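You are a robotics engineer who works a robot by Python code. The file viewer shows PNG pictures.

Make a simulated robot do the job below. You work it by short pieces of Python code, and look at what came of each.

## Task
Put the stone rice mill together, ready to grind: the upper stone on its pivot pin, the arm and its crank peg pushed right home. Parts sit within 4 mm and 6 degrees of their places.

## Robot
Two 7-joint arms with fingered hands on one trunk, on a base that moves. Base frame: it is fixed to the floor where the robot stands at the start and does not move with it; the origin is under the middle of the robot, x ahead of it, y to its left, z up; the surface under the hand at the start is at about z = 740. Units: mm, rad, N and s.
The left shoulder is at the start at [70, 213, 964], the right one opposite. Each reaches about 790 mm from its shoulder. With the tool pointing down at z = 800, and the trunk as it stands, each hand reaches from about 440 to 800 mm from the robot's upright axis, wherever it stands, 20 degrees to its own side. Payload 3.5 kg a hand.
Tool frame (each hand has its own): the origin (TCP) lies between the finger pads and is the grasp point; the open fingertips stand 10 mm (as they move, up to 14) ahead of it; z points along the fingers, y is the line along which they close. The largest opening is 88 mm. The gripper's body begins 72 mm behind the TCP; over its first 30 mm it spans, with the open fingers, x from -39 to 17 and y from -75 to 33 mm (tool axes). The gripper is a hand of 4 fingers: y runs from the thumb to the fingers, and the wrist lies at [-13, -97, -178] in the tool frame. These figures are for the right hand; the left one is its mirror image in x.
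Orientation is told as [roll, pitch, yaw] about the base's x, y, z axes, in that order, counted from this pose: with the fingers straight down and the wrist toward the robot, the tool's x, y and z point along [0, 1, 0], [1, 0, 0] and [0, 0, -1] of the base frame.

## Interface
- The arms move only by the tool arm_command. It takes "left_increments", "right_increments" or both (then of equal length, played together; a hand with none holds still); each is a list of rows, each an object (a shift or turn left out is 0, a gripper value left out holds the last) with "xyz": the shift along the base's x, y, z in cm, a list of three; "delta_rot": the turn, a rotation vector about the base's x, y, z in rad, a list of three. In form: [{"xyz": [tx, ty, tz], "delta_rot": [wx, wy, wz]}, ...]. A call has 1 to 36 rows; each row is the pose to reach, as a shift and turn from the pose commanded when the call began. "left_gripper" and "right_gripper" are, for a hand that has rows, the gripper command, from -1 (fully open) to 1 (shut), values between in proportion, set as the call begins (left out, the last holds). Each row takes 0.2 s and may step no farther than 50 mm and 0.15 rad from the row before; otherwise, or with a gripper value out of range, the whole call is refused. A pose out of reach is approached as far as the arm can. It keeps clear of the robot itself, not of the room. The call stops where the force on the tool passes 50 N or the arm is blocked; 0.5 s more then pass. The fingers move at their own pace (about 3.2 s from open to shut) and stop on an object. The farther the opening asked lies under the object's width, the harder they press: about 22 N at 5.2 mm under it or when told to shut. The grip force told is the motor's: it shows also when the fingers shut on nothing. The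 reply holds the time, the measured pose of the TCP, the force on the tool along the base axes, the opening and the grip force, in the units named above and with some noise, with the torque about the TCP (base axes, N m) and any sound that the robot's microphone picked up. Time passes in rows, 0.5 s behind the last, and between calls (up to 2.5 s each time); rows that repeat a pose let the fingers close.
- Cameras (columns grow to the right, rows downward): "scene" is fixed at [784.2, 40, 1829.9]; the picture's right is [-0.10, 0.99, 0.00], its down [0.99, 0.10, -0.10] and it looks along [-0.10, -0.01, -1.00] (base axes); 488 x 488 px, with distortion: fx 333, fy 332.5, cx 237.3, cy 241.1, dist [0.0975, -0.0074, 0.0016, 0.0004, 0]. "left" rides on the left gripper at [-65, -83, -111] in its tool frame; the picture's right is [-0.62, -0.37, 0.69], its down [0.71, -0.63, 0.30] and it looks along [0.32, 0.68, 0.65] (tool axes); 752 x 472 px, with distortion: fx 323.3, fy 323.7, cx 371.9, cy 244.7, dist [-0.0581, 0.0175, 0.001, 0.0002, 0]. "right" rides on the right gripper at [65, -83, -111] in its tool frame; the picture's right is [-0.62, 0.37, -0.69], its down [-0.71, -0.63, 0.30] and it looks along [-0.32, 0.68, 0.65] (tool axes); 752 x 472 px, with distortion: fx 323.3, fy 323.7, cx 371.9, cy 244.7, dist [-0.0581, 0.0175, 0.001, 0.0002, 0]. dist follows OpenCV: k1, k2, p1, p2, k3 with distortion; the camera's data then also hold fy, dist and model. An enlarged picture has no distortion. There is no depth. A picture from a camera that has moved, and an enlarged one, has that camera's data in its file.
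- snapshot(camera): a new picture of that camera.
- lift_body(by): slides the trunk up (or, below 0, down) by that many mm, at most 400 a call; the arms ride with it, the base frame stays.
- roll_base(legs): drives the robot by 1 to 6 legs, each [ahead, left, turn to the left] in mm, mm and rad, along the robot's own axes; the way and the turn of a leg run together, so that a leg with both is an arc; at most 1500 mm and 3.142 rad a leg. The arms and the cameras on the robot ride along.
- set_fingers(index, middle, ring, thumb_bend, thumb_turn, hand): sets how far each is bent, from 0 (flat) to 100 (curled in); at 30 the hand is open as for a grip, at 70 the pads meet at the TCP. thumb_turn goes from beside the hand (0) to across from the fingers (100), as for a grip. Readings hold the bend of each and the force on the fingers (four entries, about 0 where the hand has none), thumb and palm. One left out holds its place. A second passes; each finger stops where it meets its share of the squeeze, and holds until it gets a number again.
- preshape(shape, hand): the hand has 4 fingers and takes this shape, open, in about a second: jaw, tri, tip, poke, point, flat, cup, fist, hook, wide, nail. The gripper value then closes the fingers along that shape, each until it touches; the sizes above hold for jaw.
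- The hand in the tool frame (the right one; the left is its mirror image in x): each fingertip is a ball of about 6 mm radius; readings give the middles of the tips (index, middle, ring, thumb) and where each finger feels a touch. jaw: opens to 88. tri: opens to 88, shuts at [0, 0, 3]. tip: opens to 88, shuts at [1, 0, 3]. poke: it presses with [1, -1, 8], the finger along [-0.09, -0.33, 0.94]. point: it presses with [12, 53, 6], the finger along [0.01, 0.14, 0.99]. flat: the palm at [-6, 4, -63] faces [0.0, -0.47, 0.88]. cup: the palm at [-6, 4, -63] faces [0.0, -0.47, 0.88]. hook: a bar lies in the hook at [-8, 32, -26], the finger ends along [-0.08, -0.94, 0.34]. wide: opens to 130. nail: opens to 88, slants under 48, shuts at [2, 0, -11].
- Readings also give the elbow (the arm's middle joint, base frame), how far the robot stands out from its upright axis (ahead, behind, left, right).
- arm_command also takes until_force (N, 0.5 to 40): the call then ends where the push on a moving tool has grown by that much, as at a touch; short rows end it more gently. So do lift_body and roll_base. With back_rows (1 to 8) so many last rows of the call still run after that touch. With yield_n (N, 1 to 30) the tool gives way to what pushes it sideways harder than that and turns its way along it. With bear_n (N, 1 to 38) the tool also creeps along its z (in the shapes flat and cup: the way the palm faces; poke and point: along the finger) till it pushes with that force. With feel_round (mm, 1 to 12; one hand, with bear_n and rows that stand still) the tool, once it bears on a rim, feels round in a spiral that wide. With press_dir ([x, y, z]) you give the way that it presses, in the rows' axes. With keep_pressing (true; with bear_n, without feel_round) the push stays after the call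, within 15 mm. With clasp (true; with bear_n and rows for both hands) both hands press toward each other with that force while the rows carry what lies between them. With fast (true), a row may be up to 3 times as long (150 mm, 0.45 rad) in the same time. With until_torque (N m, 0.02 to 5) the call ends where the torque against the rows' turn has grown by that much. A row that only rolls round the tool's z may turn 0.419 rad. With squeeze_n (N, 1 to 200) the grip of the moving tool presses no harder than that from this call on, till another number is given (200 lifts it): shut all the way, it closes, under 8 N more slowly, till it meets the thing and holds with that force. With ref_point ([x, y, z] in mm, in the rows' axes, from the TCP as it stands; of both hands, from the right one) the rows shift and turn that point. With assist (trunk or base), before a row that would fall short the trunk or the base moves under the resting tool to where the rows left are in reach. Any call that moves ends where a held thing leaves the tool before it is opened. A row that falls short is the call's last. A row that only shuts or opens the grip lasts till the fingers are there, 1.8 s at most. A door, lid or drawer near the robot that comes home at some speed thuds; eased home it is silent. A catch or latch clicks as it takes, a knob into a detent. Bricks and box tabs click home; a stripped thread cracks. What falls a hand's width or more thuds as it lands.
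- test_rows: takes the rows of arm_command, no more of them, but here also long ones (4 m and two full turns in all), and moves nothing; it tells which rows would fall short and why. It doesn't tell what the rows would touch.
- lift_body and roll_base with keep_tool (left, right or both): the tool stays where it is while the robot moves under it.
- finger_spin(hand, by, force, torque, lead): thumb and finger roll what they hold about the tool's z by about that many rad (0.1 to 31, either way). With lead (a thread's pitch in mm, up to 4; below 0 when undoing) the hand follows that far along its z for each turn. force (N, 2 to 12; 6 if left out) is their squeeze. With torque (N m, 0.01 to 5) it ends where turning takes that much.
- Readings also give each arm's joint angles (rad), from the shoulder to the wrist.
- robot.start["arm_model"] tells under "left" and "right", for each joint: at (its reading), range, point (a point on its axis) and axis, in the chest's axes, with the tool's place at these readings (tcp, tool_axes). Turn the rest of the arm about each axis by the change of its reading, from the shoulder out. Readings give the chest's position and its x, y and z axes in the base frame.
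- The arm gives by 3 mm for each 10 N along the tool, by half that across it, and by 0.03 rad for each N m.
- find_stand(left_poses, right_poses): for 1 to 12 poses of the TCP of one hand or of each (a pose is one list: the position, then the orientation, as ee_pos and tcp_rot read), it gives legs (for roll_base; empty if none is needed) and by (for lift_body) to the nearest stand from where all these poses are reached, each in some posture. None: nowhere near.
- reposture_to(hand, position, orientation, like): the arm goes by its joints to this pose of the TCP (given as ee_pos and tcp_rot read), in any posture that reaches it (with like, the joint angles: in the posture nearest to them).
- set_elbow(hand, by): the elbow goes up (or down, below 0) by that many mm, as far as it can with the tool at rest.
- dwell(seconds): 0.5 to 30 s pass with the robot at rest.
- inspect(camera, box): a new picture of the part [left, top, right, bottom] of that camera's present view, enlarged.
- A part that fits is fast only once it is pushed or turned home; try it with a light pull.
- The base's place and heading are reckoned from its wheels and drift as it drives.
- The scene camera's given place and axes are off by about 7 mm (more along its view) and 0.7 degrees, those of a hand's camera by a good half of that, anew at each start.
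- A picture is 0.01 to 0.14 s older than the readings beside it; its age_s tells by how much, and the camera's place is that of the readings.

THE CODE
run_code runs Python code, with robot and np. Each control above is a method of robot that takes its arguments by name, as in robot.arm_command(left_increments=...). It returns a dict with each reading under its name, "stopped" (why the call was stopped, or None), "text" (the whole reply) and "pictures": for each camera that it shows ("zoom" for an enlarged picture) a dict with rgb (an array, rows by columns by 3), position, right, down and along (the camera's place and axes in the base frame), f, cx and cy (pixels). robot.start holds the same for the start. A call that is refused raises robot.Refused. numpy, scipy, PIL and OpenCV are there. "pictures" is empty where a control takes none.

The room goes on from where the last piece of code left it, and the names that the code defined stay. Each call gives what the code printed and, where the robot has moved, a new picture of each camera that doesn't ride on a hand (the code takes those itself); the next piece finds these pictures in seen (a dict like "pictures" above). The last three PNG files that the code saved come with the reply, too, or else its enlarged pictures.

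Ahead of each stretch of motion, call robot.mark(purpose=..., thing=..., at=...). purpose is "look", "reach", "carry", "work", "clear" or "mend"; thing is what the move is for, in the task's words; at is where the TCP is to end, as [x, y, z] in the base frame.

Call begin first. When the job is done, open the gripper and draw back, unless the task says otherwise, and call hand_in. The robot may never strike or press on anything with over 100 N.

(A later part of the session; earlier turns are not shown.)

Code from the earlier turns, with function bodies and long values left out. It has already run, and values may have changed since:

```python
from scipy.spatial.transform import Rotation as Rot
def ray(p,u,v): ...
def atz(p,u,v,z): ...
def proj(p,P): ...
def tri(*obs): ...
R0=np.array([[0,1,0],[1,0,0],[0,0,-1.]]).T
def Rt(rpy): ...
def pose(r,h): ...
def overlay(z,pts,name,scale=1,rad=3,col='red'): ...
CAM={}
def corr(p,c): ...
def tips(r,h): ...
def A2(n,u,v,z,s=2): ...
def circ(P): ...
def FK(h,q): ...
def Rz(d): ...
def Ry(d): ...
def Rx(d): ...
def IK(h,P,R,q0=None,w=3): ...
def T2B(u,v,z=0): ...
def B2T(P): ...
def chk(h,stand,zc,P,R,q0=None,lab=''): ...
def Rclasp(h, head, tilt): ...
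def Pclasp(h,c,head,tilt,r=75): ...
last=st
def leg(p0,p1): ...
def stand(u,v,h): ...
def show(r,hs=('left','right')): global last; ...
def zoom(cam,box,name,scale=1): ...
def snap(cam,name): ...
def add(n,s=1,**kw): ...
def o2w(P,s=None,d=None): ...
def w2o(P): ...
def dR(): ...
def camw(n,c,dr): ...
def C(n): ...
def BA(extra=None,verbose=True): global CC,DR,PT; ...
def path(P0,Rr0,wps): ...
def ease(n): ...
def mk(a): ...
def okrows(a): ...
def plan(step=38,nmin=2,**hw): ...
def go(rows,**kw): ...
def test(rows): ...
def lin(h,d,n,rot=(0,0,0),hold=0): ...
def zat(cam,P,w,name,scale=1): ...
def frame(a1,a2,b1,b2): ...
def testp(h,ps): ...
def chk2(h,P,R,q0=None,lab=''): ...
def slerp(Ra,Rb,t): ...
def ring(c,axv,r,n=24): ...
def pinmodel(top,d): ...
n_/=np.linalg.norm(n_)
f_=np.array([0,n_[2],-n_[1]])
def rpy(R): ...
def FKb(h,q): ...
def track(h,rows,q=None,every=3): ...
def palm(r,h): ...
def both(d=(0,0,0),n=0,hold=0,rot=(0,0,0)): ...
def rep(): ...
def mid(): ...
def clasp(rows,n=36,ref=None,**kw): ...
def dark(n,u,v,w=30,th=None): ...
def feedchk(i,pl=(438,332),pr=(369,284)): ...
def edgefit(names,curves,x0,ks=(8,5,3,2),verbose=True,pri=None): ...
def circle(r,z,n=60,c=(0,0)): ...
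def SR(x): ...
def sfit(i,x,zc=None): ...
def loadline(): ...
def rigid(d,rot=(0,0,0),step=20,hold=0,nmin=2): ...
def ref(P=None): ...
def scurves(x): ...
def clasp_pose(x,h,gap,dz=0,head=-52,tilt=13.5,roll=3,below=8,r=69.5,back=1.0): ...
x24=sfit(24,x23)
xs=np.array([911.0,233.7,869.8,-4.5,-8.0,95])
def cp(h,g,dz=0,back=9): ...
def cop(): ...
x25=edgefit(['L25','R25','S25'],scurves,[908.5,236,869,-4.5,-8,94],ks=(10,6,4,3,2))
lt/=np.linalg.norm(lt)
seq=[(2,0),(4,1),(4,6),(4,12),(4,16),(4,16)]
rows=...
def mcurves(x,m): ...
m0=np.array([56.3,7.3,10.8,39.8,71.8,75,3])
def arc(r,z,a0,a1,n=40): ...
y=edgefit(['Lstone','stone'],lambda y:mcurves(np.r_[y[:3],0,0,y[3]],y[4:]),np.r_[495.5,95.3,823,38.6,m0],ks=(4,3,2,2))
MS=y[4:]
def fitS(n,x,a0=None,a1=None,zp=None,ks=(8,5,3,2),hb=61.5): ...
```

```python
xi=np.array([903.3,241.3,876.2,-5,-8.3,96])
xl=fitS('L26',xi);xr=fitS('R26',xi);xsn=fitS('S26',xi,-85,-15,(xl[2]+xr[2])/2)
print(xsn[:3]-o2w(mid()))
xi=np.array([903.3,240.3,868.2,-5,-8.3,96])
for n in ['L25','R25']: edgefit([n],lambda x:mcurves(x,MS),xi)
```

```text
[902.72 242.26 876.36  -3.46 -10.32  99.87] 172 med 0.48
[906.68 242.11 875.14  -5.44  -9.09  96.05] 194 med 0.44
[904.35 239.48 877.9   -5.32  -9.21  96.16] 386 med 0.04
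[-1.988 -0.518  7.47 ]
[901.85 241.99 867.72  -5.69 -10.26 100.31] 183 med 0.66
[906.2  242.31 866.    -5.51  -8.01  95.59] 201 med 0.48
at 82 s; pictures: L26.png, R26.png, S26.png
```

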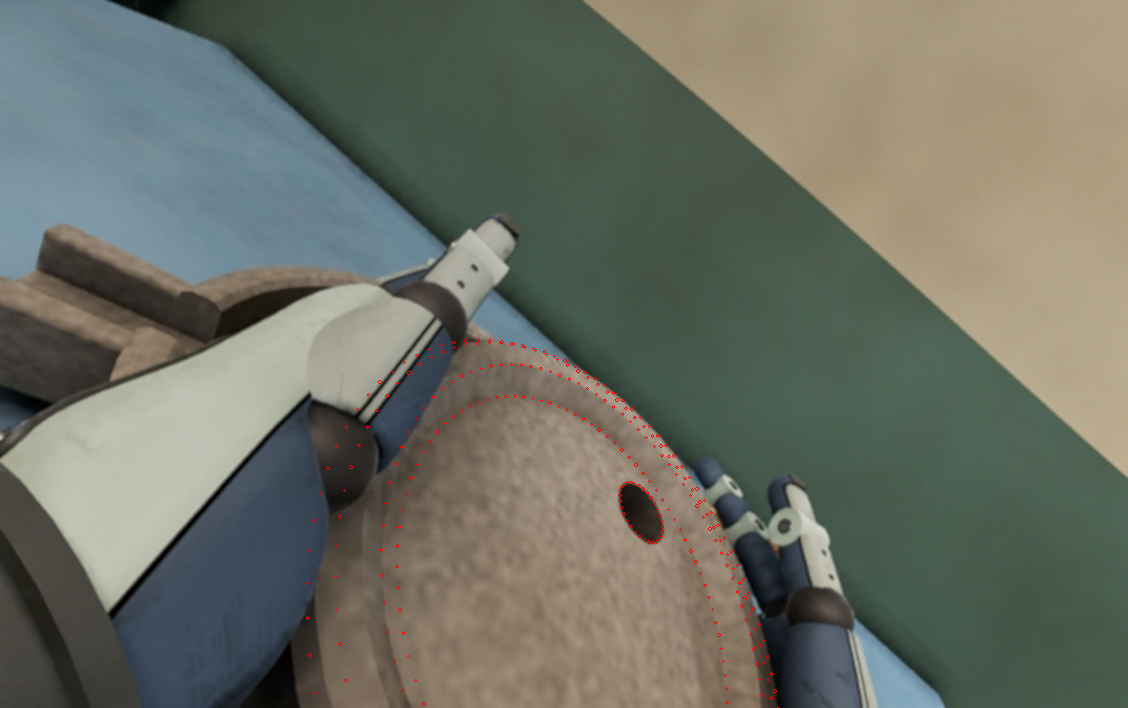

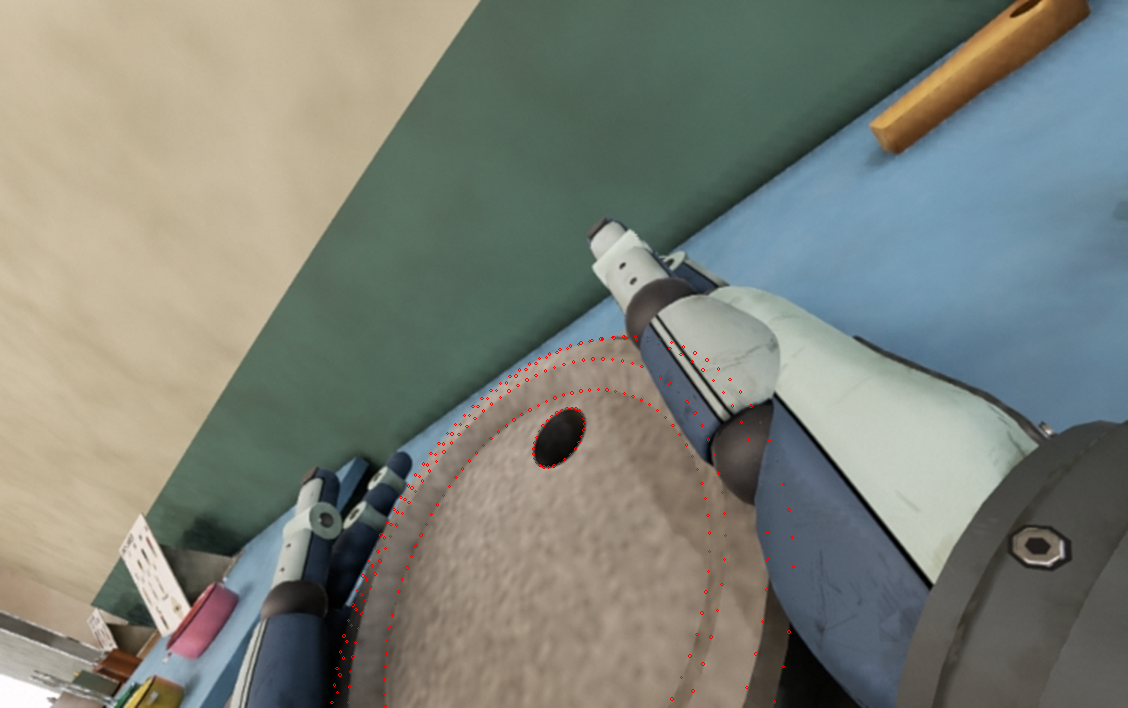

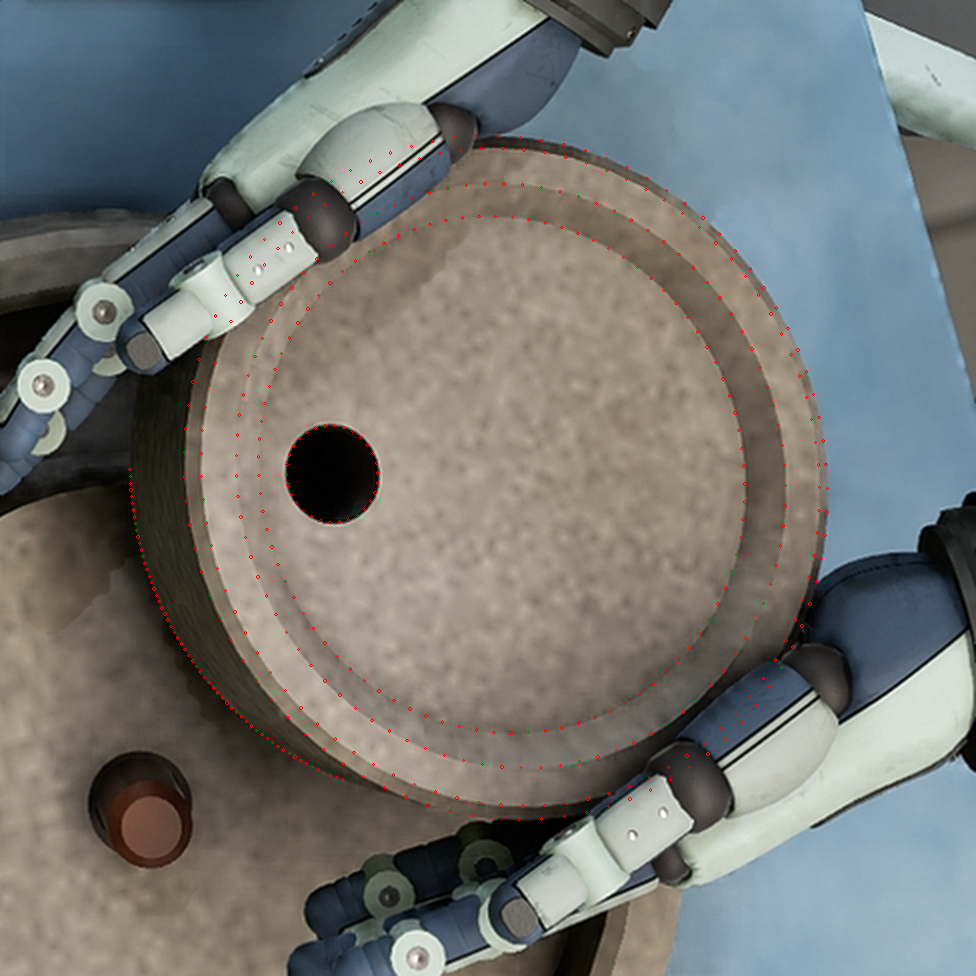

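```python
def scheck(i,xi,a0=None,a1=None):
    snap('left','L%d'%i);snap('right','R%d'%i);zat('scene',xi[:3],84,'S%d'%i,2)
    n='S%d'%i;fh=proj(C(n),xi[:3]+SR(xi)@[-39.9,0,-7.2])[0]
    u,v,_=dark(n,*fh,45);xi=xi.copy();xi[:2]+=(atz(C(n),u,v,xi[2]-7)-atz(C(n),*fh,xi[2]-7))[:2]
    x=fitS(n,xi,a0,a1,None,ks=(5,3,2,2))
    print('rel palms',(x[:3]-o2w(mid())).round(1),'bottom',(x[:3]+SR(x)@[0,0,-64]).round(1),np.round(dark('L%d'%i,427,342),1),np.round(dark('R%d'%i,373,292),1));return x
dv=np.array([13,-9,31.])
go(rigid(dv,np.radians([5.3,9.2,0]),step=12),ref_point=ref());rep();cop()
x27=scheck(27,np.r_[o2w(mid())+[-1,-1,7.5],0,0,96])
```

```text
t 83.5 stopped: None base [581.0, 568.9, -0.825] chest [588.1, 562.0, 1101.6]
  left [947.9, 218.3, 903.9] [-1.508, 0.232, -0.397] F [26.9, 20.1, -11.9] T [-0.41, -0.06, -0.89] w 0.0 g 0.1 ff [0.0, 0.0, 0.1, 0.0, 0.1, 33.6] q [1.417, 0.738, 0.86, 2.142, -0.901, 0.737, -0.375]
  right [926.6, 204.3, 904.8] [1.506, 0.23, -1.386] F [-26.0, -20.0, -12.2] T [-0.15, -0.37, 0.78] w 80.8 g 0.1 ff [0.1, 0.0, 0.0, 0.1, 0.0, 33.0] q [0.92, 0.613, 1.379, 2.131, -1.026, 0.873, -0.89]
   left joints allow a turn about the tool's z of [3.665, -3.84]
   right joints allow a turn about the tool's z of [0.175, -3.665]
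   stops so far 1
  > stops so far: 1
palms [975.515 275.309 901.   ] [865.056 189.276 902.03 ] 140.01368142652768
left F tool [  9.465  19.316 -28.4  ] T tool [ 0.932 -0.141  0.273] [0.0, 0.0, 1.0, 32.0, 1.0]
right F tool [-10.361  17.271 -28.621] T tool [ 0.82   0.149 -0.269] [1.0, 1.0, 0.0, 70.0, 0.0]
left cop up,f -11.6 5.2 |F| 35.6
right cop up,f -13.3 4.4 |F| 35.0
[917.78 230.89 909.05  -2.01  -1.48  95.53] 330 med 0.01
rel palms [-1.5  0.   7.7] bottom [919.4 228.6 845.1] [430.3 343.2 854. ] [372.6 291.  985. ]
at 83 s; pictures: scene, L27.png, R27.png, S27.png
```

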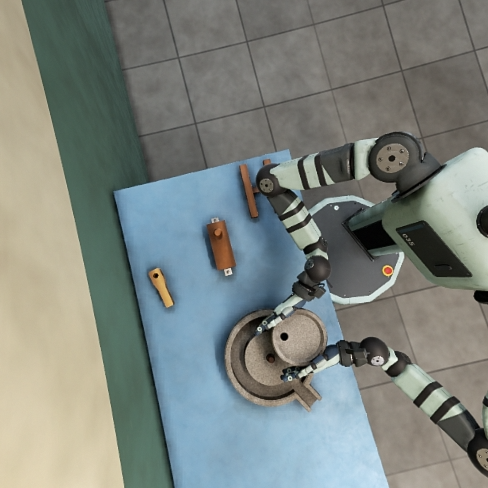

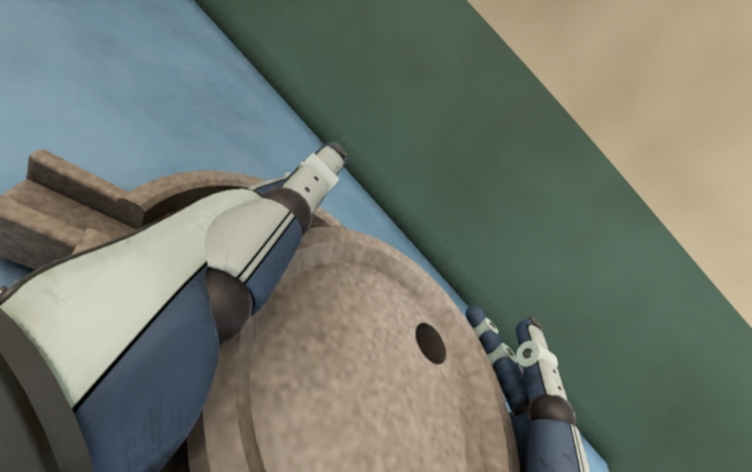

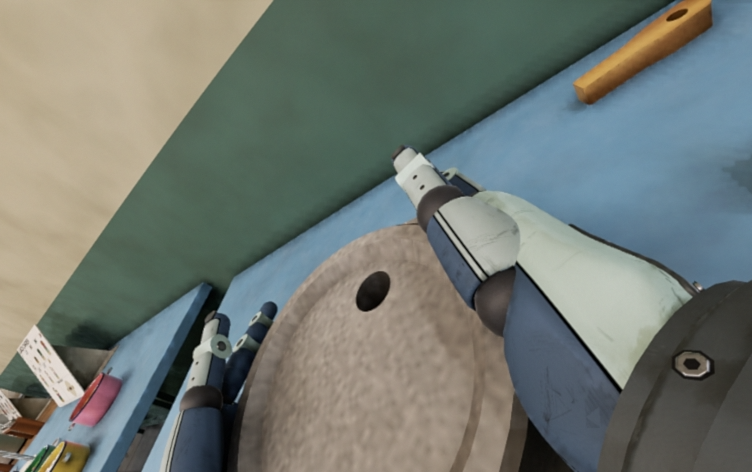

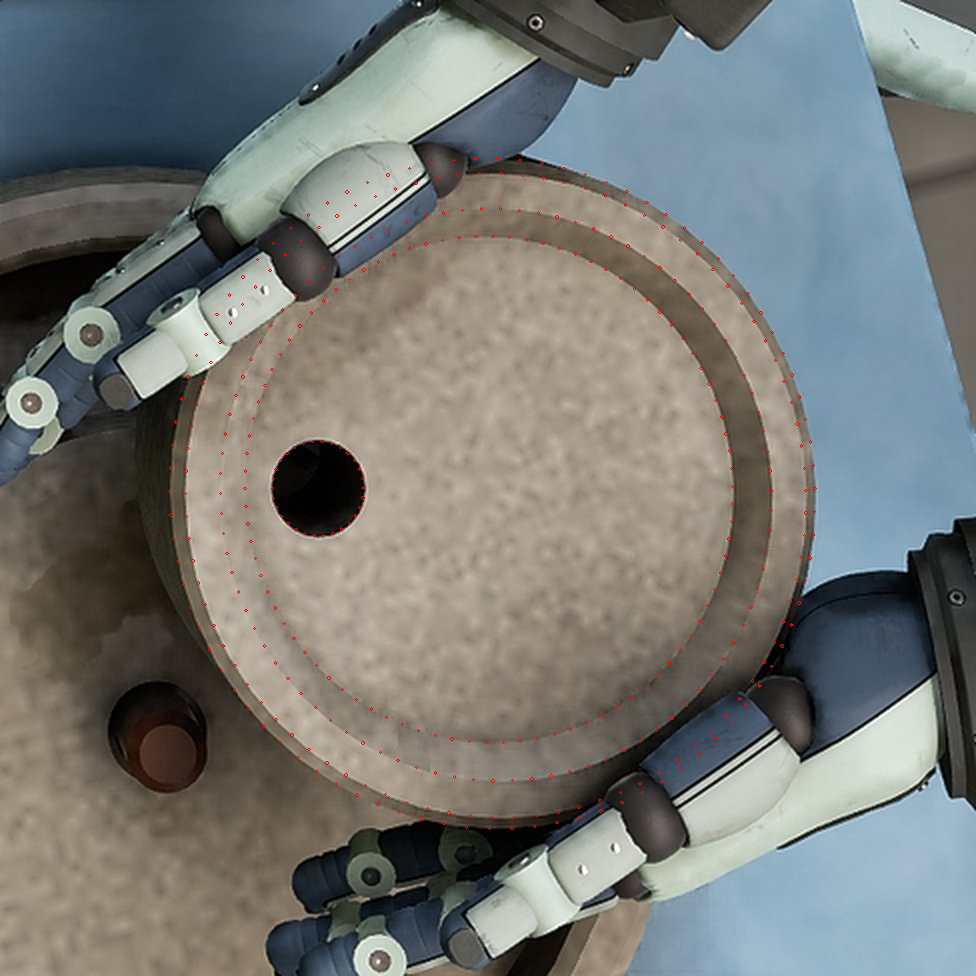

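```python
yp=edgefit(['S27'],lambda y:[circle(6.9,y[2],40,y[:2]),circle(9.9,y[2]-3,40,y[:2]),arc(12,809.3,130,290)+[y[0],y[1],0]],[999.5,170.6,835.3],ks=(3,2,2),pri=lambda y:[(y[2]-835.3)*5])
PINW=yp.copy()
dv=dR().T@(np.r_[PINW[:2],x27[2]]-x27[:3]);print(dv)
rot=Rot.from_matrix(Rz(11)@Rot.from_rotvec(np.radians([2.2,1.7,0])).as_matrix()).as_rotvec()
rows=rigid(dv,rot,step=16)
print(robot.test_rows(**rows)['text'].split('\n')[0])
go(rows,ref_point=ref(w2o(x27[:3])));rep();cop()
x28=scheck(28,np.r_[o2w(mid())+[-1,0,7.5],0,0,106.5])
```

```text
[999.72 170.43 834.68] 117 med 0.04
[ 82.72  -59.388   0.   ]
every row is in reach
t 85.8 stopped: None base [581.0, 568.9, -0.825] chest [588.6, 561.5, 1102.1]
  left [1035.2, 160.8, 902.3] [-1.489, 0.277, -0.204] F [18.6, 21.5, -12.2] T [-0.42, -0.08, -0.72] w 0.0 g 0.0 ff [0.0, 0.0, 0.1, 0.0, 0.0, 28.1] q [1.494, 0.672, 0.983, 1.868, -0.524, 0.824, 0.068]
  right [1016.7, 141.2, 900.4] [1.482, 0.269, -1.21] F [-18.8, -21.0, -12.1] T [0.03, -0.52, 0.72] w 80.8 g 0.1 ff [0.0, 0.2, 0.0, 0.0, 0.0, 27.9] q [1.122, 0.592, 1.56, 1.717, -0.197, 0.557, -0.18]
   left joints allow a turn about the tool's z of [3.491, -3.84]
   right joints allow a turn about the tool's z of [1.92, -2.443]
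   stops so far 1
  > stops so far: 1
palms [1051.564  222.034  900.405] [958.815 115.349 898.961] 141.37287754892608
left F tool [  9.947  16.667 -24.09 ] T tool [ 0.785 -0.183  0.228] [0.0, 0.0, 1.0, 32.0, 1.0]
right F tool [-10.392  15.759 -24.177] T tool [ 0.809  0.288 -0.228] [1.0, 1.0, 0.0, 70.0, 0.0]
left cop up,f -13.6 6.1 |F| 30.9
right cop up,f -11.6 2.8 |F| 30.7
[1001.79  167.    908.19   -0.46   -0.95  106.76] 333 med 0.02
rel palms [-1.6  0.8  8.7] bottom [1002.9  166.5  844.2] [429.1 343.2 866. ] [ 371.2  292.  1026. ]
at 86 s; pictures: scene, L28.png, R28.png, S28.png
```

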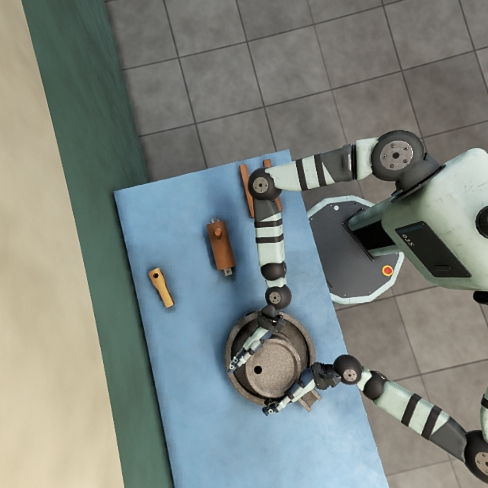

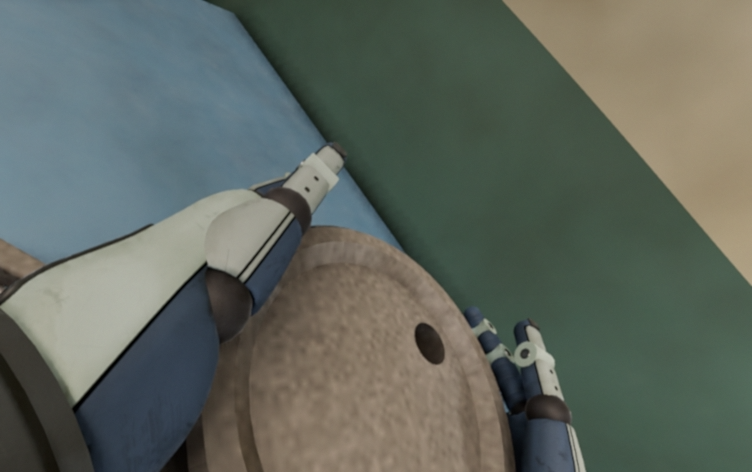

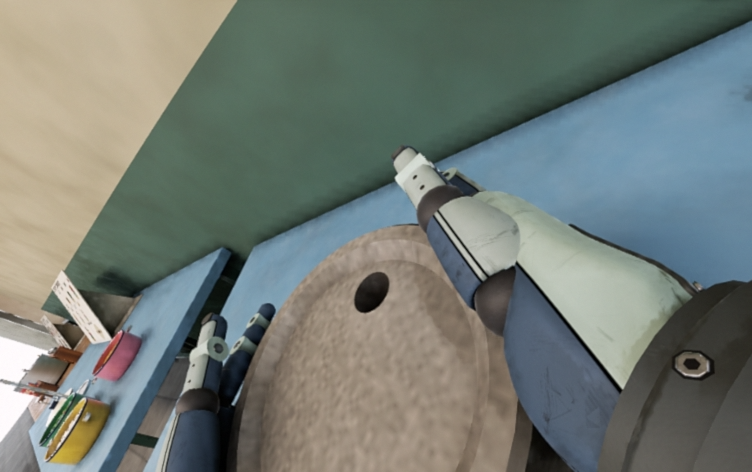

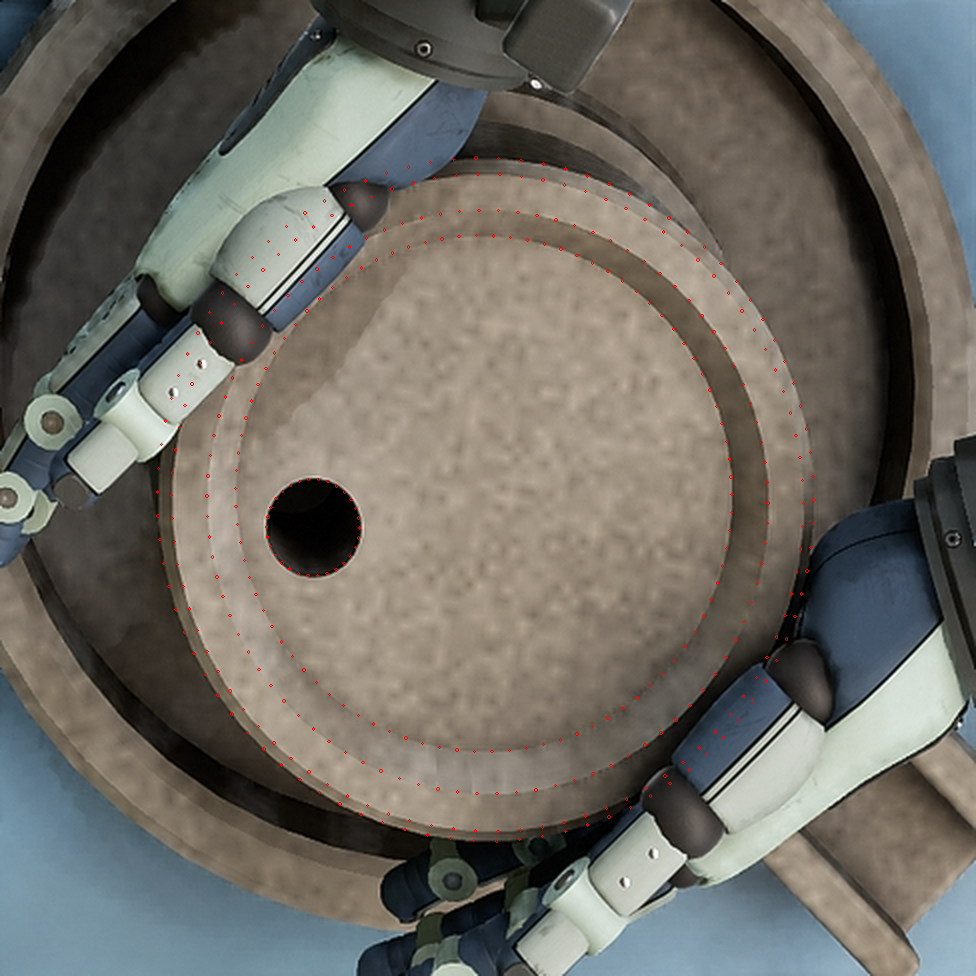

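```python
lt=palm(last,'left')-palm(last,'right');lt/=np.linalg.norm(lt)
e=dR().T@np.array([-3.0,3.8,0])
seq=[(.5,-1),(1,-3),(1,-6),(1,-9),(1,-12),(1,-15),(1,-17)]
rows={'left_increments':mk([np.r_[(e-lt*1.2)*s+[0,0,z],0,0,0] for s,z in seq]),'right_increments':mk([np.r_[(e+lt*1.2)*s+[0,0,z],0,0,0] for s,z in seq])}
go(rows);rep();loadline()
x29=scheck(29,np.r_[o2w(mid())+[-1.5,.8,8.5],0,0,106.7])
```

```text
t 87.7 stopped: None base [581.0, 568.9, -0.825] chest [588.5, 561.3, 1102.3]
  left [1030.5, 164.6, 885.3] [-1.489, 0.277, -0.204] F [18.6, 21.3, -12.3] T [-0.48, -0.02, -0.71] w 0.0 g 0.0 ff [0.0, 0.0, 0.1, 0.0, 0.0, 28.2] q [1.445, 0.658, 0.967, 1.845, -0.6, 0.813, 0.016]
  right [1014.6, 145.5, 884.1] [1.479, 0.272, -1.208] F [-18.3, -20.8, -12.6] T [0.03, -0.5, 0.73] w 80.8 g 0.1 ff [0.0, 0.0, 0.0, 0.0, 0.0, 27.9] q [1.08, 0.586, 1.559, 1.702, -0.23, 0.538, -0.215]
   left joints allow a turn about the tool's z of [1.92, -4.189]
   right joints allow a turn about the tool's z of [2.967, -1.571]
   stops so far 1
  > stops so far: 1
palms [1046.864  225.834  883.405] [956.783 119.489 882.833] 139.37116041833528
left F tool [ 10.015  16.733 -23.888] T tool [ 0.798 -0.254  0.183] [0.0, 0.0, 1.0, 32.0, 1.0]
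right F tool [-10.866  15.861 -23.594] T tool [ 0.814  0.264 -0.225] [1.0, 2.0, 0.0, 70.0, 0.0]
sumF [  0.3   0.5 -24.9] line [0.655 1.392] T [-35.  16.  18.]
[998.43 170.13 891.97  -0.87  -0.83 106.85] 339 med 0.01
rel palms [-1.6 -0.   9. ] bottom [999.4 169.2 828. ] [429.2 342.9 869. ] [ 371.2  291.7 1033. ]
at 88 s; pictures: scene, L29.png, R29.png, S29.png
```

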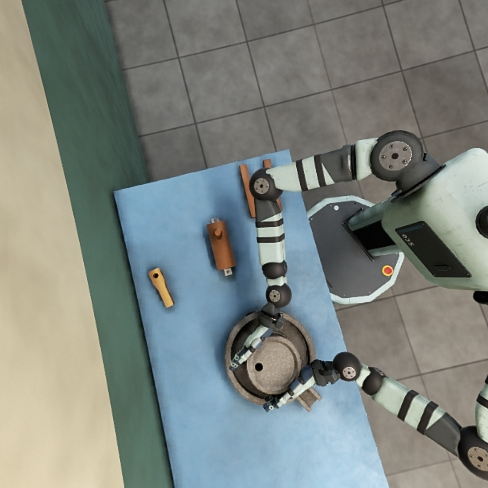

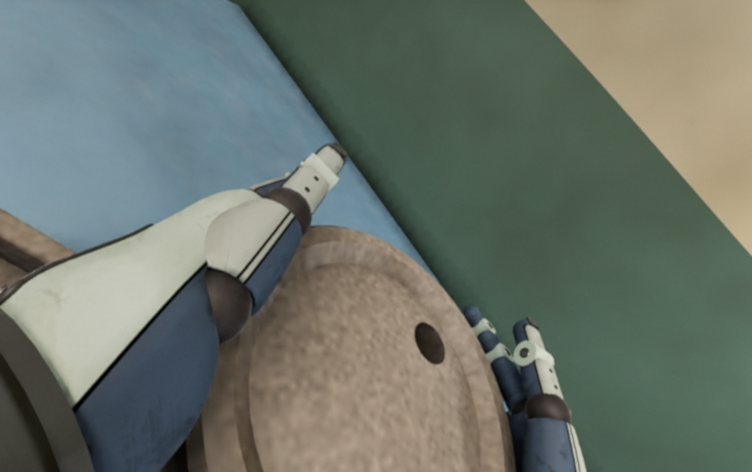

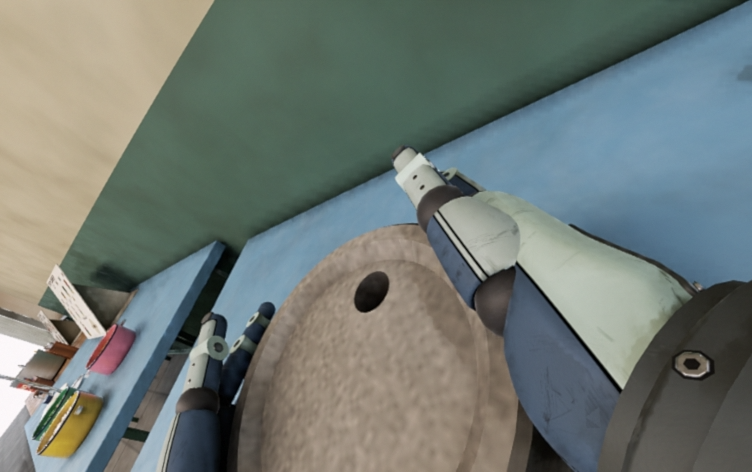

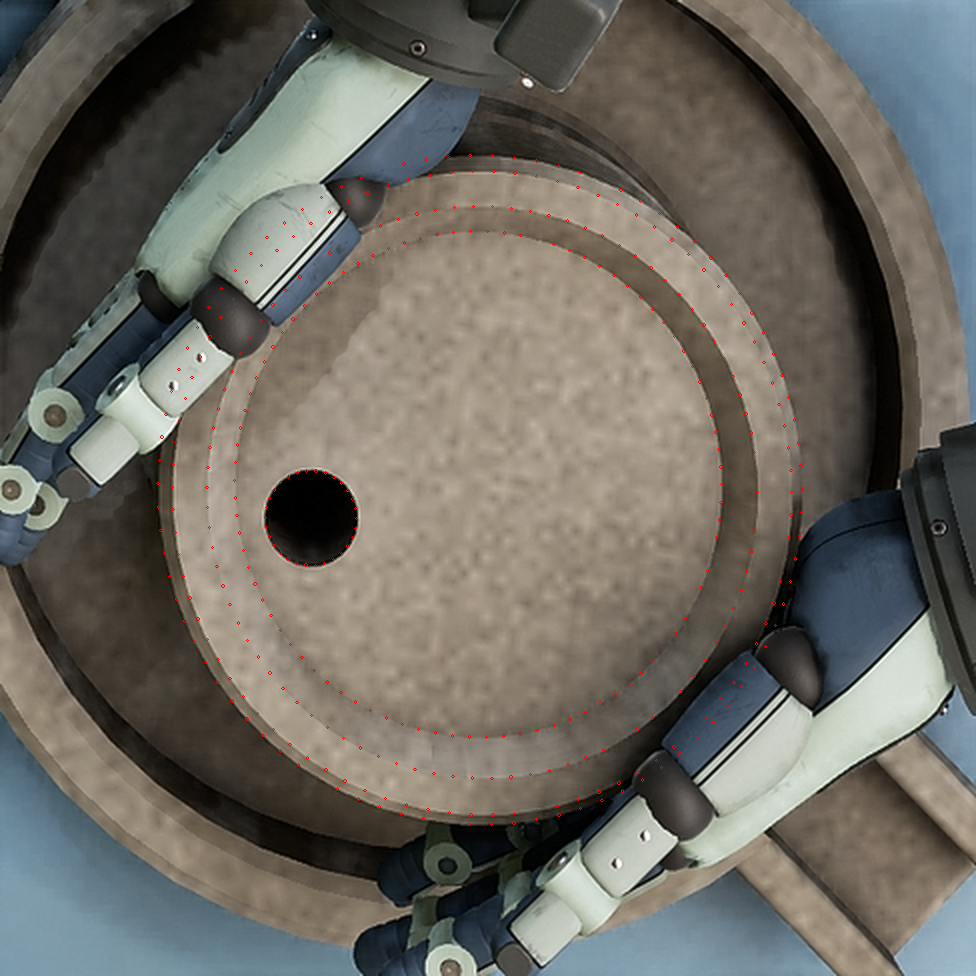

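```python
a_=np.array([np.r_[0.7*min(1,-z/10),0.3*min(1,-z/10),z,0,0,0] for z in [-4,-9,-13,-16,-19,-22,-24]])
go({'left_increments':mk(a_),'right_increments':mk(a_)});rep();loadline()
x30=scheck(30,np.r_[o2w(mid())+[-1.5,.8,8.5],0,0,106.7])
```

```text
t 89.6 stopped: None base [581.0, 568.8, -0.825] chest [586.3, 564.1, 1102.2]
  left [1031.8, 164.2, 868.4] [-1.473, 0.269, -0.201] F [18.6, 19.9, 2.9] T [0.5, -0.35, -0.74] w 0.0 g 0.0 ff [0.0, 0.0, 0.0, 0.0, 0.0, 27.3] q [1.417, 0.632, 0.946, 1.791, -0.62, 0.796, 0.016]
  right [1015.4, 146.5, 867.8] [1.467, 0.263, -1.21] F [-17.4, -21.6, -1.3] T [-0.26, 0.11, 0.73] w 80.8 g 0.1 ff [0.0, 0.0, 0.0, 0.0, 0.2, 27.7] q [1.061, 0.562, 1.529, 1.646, -0.269, 0.506, -0.234]
   left joints allow a turn about the tool's z of [1.745, -4.363]
   right joints allow a turn about the tool's z of [1.92, -1.396]
   stops so far 1
  > stops so far: 1
palms [1048.26   225.431  867.51 ] [957.607 120.41  867.301] 138.7355427752925
left F tool [ -4.286  12.969 -23.745] T tool [0.538 0.736 0.297] [0.0, 0.0, 1.0, 32.0, 1.0]
right F tool [ -0.088  13.921 -24.025] T tool [ 0.63  -0.378 -0.271] [1.0, 1.0, 0.0, 70.0, 0.0]
sumF [ 1.2 -1.7  1.6] line [184.921 148.617] T [ 238. -296.   -2.]
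[999.15 170.32 877.17  -0.11  -0.48 106.82] 328 med 0.02
rel palms [-2.  -0.1  9.9] bottom [999.7 170.2 813.2] [431.9 340.9 854. ] [ 369.4  289.1 1021. ]
at 90 s; pictures: scene, L30.png, R30.png, S30.png
```

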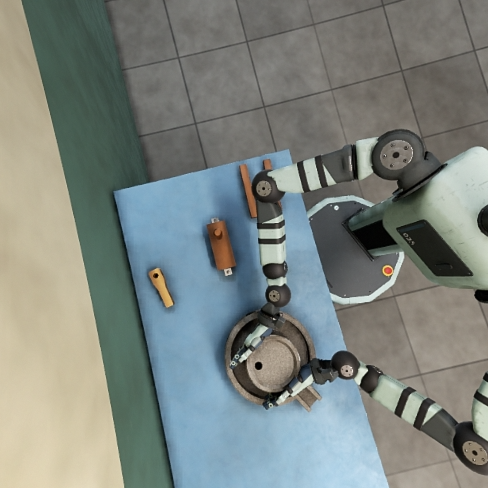

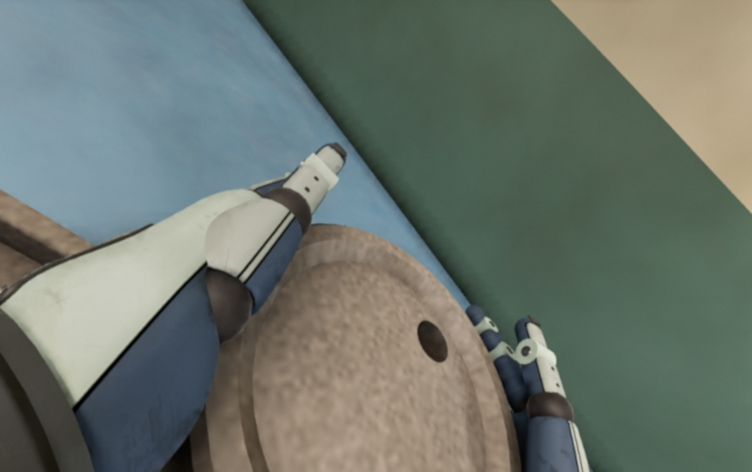

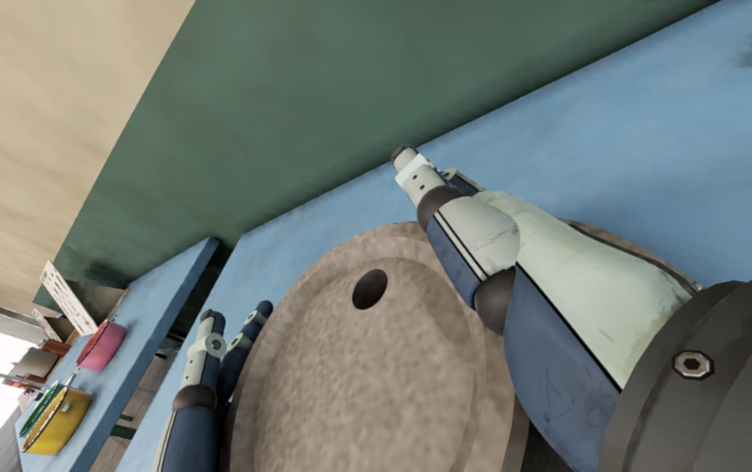

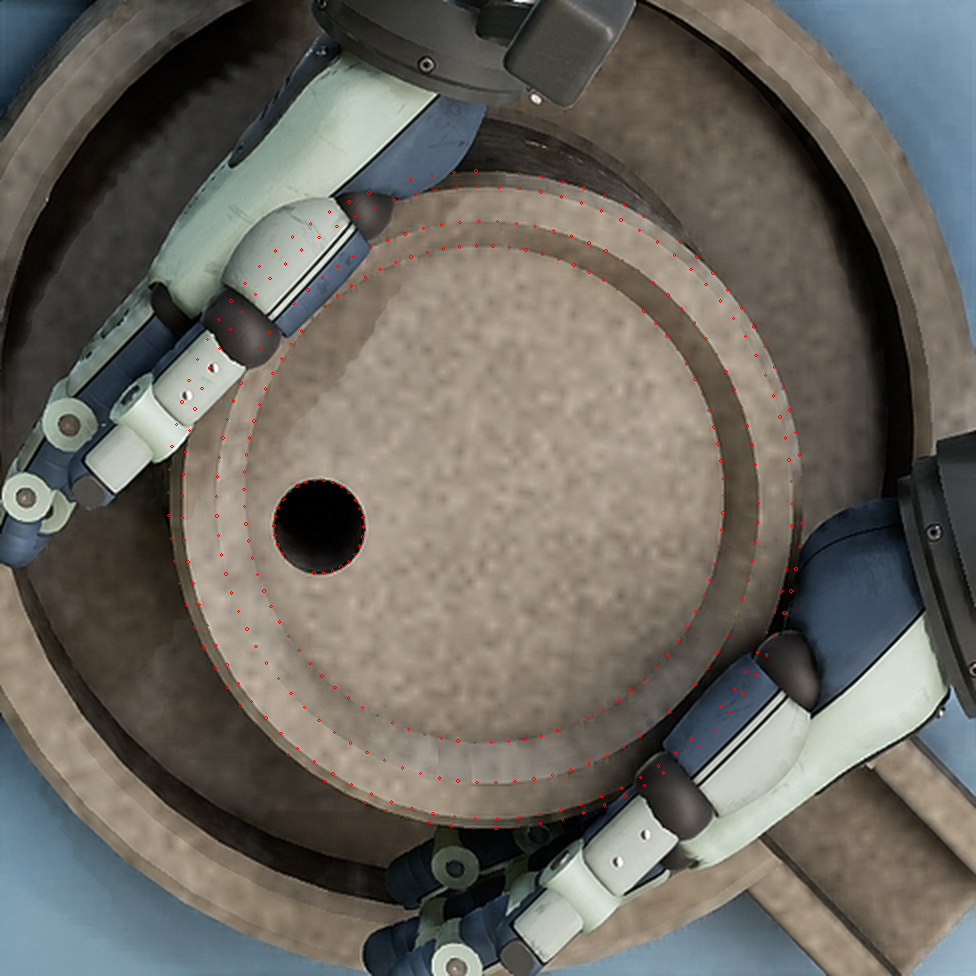

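```python
def armcurves(x,m,full=False):
    R=SR(x);w0,w1,s1,w2,s2,s3,s4,w3,sb,rh=m
    def seg(a,b,n=12): return np.c_[np.linspace(a,b,n+2)[1:-1],np.zeros(n)]
    cs=[]
    for g in (1,-1):
        cs+=[seg([-13,g*w0],[s1,g*w1]),seg([s1,g*w1],[s2,g*w2],8),seg([s2,g*w2],[s3,g*w3],20)]
    cs+=[seg([sb,-10],[sb,10],8),circle(rh,0,24),seg([s4,-9],[s4,9],6)]
    return [c@R.T+x[:3] for c in cs]
zoom('scene',[138,264,186,312],'Sarm')
ma=np.array([18.5,18.5,20,12,45,100,104.5,12,-21,8.4])
y=edgefit(['Sarm'],lambda y:armcurves(np.r_[y[:2],762.8,0,0,y[2]],y[3:]),np.r_[797.5,-203.7,32,ma],ks=(5,3,2,2),pri=lambda y:[(y[8]-100)*10])
MA=y[3:];XA=np.r_[y[:2],762.8,0,0,y[2]]
overlay(C('Sarm'),np.vstack(armcurves(XA,MA)),'Sarm',2,1.2)
ad=Rz(XA[5])@[1,0,0];sdv=Rz(106.8)@[1,0,0];MC=np.array([999.7,170.4,848])
print(B2T(o2w([581,568.8,0])))
for s in [(742,337,-128),(760,330,-135),(700,330,-120)]:
  for zc in [1103]:
    print(s,zc)
    q=chk('left',s,zc,XA[:3]-ad*2-[0,0,9],Rz(XA[5]-90)@R0,lab='arm')
    q2=chk('left',s,zc,MC+sdv*195,Rz(106.8-270)@R0,q,lab='armin')
for s in [(742,337,-110),(742,337,-95),(800,345,-100)]:
    q2=chk('left',s,1103,MC+sdv*195,Rz(106.8-270)@R0,q,lab='armin')
    q2=chk('left',s,1103,MC+sdv*143,Rz(106.8-270)@R0,q2,lab='armin')
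    q3=chk('left',s,1103,PT['peg']-[0,0,20],Rz(-110)@R0,q2,lab='peg')
    q3=chk('left',s,1103,MC+sdv*143+[0,0,110],Rz(-140)@R0,q3,lab='pegin')
```

```text
[ 797.6  -204.36   32.02   18.13   18.28   20.19   12.21   45.01  100.    105.53   12.12  -20.11    8.17] 114 med 0.03
[744.733 337.386  -0.179]
(742, 337, -128) 1103
arm left err 0.0 [ 1.54  0.24 -0.05  0.56  0.35 -0.42  0.41] elbow [ 353.  285. 1067.] tcp [672. 443. 754.]
armin left err 0.1 [ 2.53  0.83 -1.74  2.26 -1.14 -0.64 -2.44] elbow [ 166.  450. 1251.] tcp [ 91. 410. 848.]
(760, 330, -135) 1103
arm left err 0.0 [ 1.65  0.45  0.21  0.79  0.54 -0.2   0.2 ] elbow [ 338.  335. 1098.] tcp [621. 504. 754.]
armin left err 0.1 [ 2.58  0.95 -1.96  2.28 -1.22 -0.64 -2.52] elbow [ 138.  469. 1235.] tcp [ 48. 400. 848.]
(700, 330, -120) 1103
arm left err 0.1 [ 1.51  0.13 -0.15  0.49  0.25 -0.48  0.48] elbow [ 357.  255. 1056.] tcp [700. 378. 754.]
armin left err 0.0 [ 2.5   0.77 -1.59  2.18 -1.1  -0.68 -2.38] elbow [ 182.  439. 1257.] tcp [120. 426. 848.]
armin left err 0.1 [ 2.41  0.51 -1.2   2.31 -0.99 -0.55 -2.26] elbow [ 238.  379. 1280.] tcp [213. 361. 848.]
armin left err 0.0 [ 2.42  0.51 -1.05  2.15 -0.98 -0.57 -2.05] elbow [ 239.  379. 1279.] tcp [263. 376. 848.]
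peg left err 0.0 [ 1.97  0.28  0.76  1.58  0.5   0.15 -0.59] elbow [ 342.  274. 1198.] tcp [590.  72. 836.]
pegin left err 0.1 [ 1.28  2.14  2.12  2.32  1.05 -0.65 -1.93] elbow [ -60.  475. 1157.] tcp [263. 376. 958.]
armin left err 0.0 [ 2.39  0.31 -0.76  2.23 -0.88 -0.52 -2.05] elbow [ 270.  323. 1290.] tcp [300. 294. 848.]
armin left err 0.0 [ 2.37  0.35 -0.62  2.05 -0.84 -0.57 -1.88] elbow [ 273.  331. 1282.] tcp [352. 295. 848.]
peg left err 0.0 [ 1.75 -0.01  1.1   1.2   0.67  0.07 -0.88] elbow [ 360.  185. 1143.] tcp [589. -83. 836.]
pegin left err 0.0 [ 2.06  1.57  1.49  2.2   1.28 -0.51 -1.88] elbow [  94.  508. 1115.] tcp [352. 295. 958.]
armin left err 0.1 [ 2.41  0.28 -0.73  2.36 -0.86 -0.39 -2.03] elbow [ 269.  314. 1297.] tcp [291. 263. 848.]
armin left err 0.0 [ 2.39  0.31 -0.6   2.17 -0.84 -0.44 -1.85] elbow [ 273.  318. 1290.] tcp [342. 269. 848.]
peg left err 0.0 [ 1.71 -0.08  1.12  1.03  0.72  0.05 -0.88] elbow [ 359.  163. 1131.] tcp [612. -88. 836.]
pegin left err 0.1 [ 2.05  1.58  1.52  2.34  1.22 -0.43 -1.66] elbow [  91.  508. 1114.] tcp [342. 269. 958.]
at 90 s; pictures: Sarm.png
```

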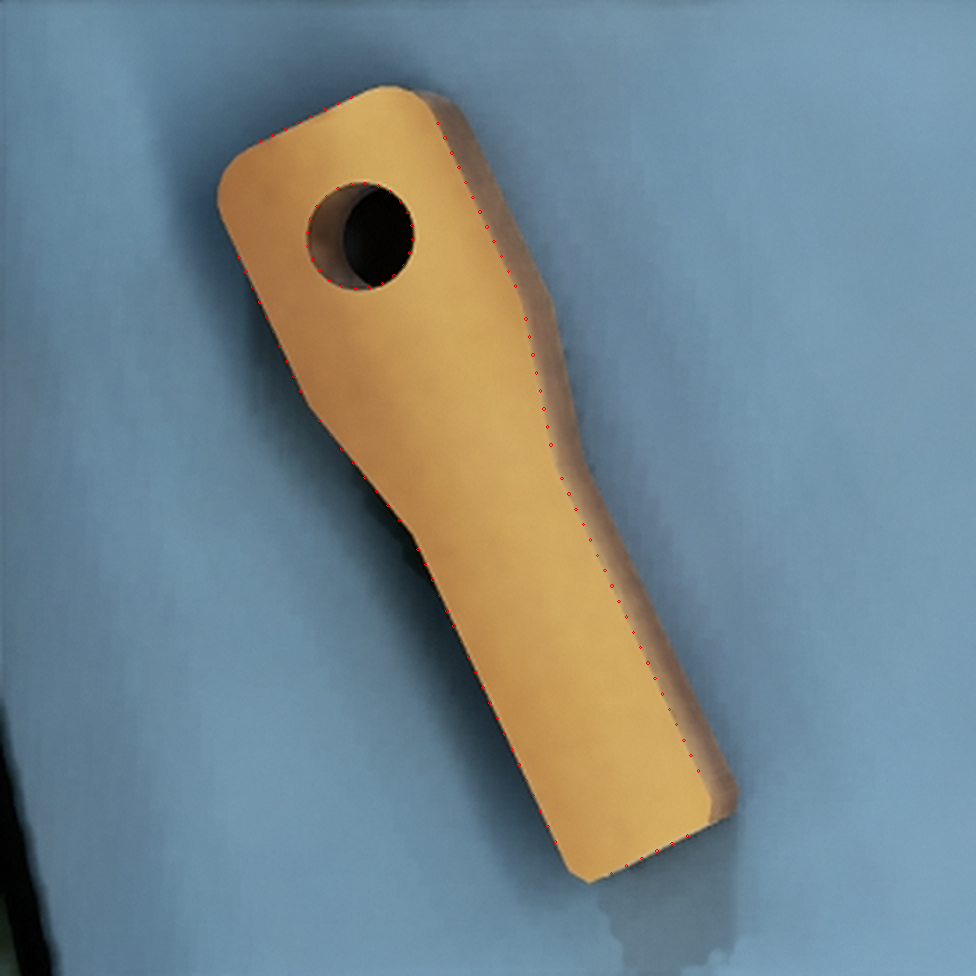

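```python
def rb(x,y,z):
    bx,by,bh=last['robot x, y, heading'];return np.array([bx,by,0])+Rz(np.degrees(bh))@[x,y,z]
hd=np.degrees(last['robot x, y, heading'][2])
lt=palm(last,'left')-palm(last,'right');lt/=np.linalg.norm(lt)
Pl,Rl=pose(last,'left');Pr,Rr=pose(last,'right')
RLe=Rz(hd+45)@R0
rows=plan(left=[(Pl+lt*36,Rl),(Pl+lt*75+[0,0,60],slerp(Rl,RLe,.15)),(rb(560,330,970),RLe)],
          right=[(Pr-lt*36,Rr),(Pr-lt*75+[0,0,60],Rr),(rb(470,-220,960),Rclasp('right',hd,20))],step=42)
# keep the first, releasing part symmetric
rel=[np.r_[lt*s,0,0,0] for s in (7,16,28)]
fL,_=path(Pl+lt*28,Rl,[(Pl+lt*70+[0,0,55],slerp(Rl,RLe,.15)),(rb(560,330,970),RLe)])
fR,_=path(Pr-lt*28,Rr,[(Pr-lt*70+[0,0,55],Rr),(rb(470,-220,960),Rclasp('right',hd,20))])
n=14;t=(np.arange(n)+.5)/n;v=np.minimum(1,np.minimum(t+.12,1-t)/.25);s=np.cumsum(v)/v.sum()
aL=np.vstack([rel,fL(s)+rel[-1]]);aR=np.vstack([-np.array(rel),fR(s)-rel[-1]]);print(okrows(aL),okrows(aR))
rows={'left_increments':mk(aL),'right_increments':mk(aR)};t=robot.test_rows(**rows)['text'];print(t)
if t.startswith('every'):
    robot.mark(purpose='clear',thing='upper stone',at=rb(560,330,970).tolist())
    go(rows)
    snap('right','R31');snap('left','L31');zoom('scene',[215,295,335,415],'S31',2)
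```

```text
True True
every row is in reach
left fingertips at the last pose, as now bent (base frame): [[1272.0, 360.0, 993.0], [1280.0, 379.0, 988.0], [1272.0, 397.0, 988.0], [1237.0, 338.0, 1012.0]]
right fingertips at the last pose, as now bent (base frame): [[747.0, 7.0, 949.0], [753.0, 9.0, 928.0], [740.0, 15.0, 913.0], [727.0, 26.0, 984.0]]
t 94.2 stopped: None base [581.0, 568.9, -0.825] chest [586.8, 564.5, 1102.1]
  left [1191.1, 372.1, 972.2] [-0.019, 0.001, -0.029] F [0.4, 0.1, 0.6] T [0.03, -0.02, -0.02] w 0.0 g 0.1 ff [0.1, 0.0, 0.1, 0.0, 0.0, 0.0] q [2.353, 0.559, 0.733, 1.695, 1.246, 0.045, 0.19]
  right [747.2, 90.0, 962.5] [1.424, 0.316, -1.332] F [-0.6, 0.3, 0.5] T [0.01, 0.02, 0.02] w 80.8 g 0.1 ff [0.1, 0.1, 0.1, 0.0, 0.0, 0.1] q [1.168, 1.597, 1.539, 2.403, -0.096, 0.36, -0.054]
   left joints allow a turn about the tool's z of [3.142, -1.047]
   right joints allow a turn about the tool's z of [3.316, -3.84]
   stops so far 1
  > stops so far: 1
at 94 s; pictures: scene, R31.png, L31.png, S31.png
```

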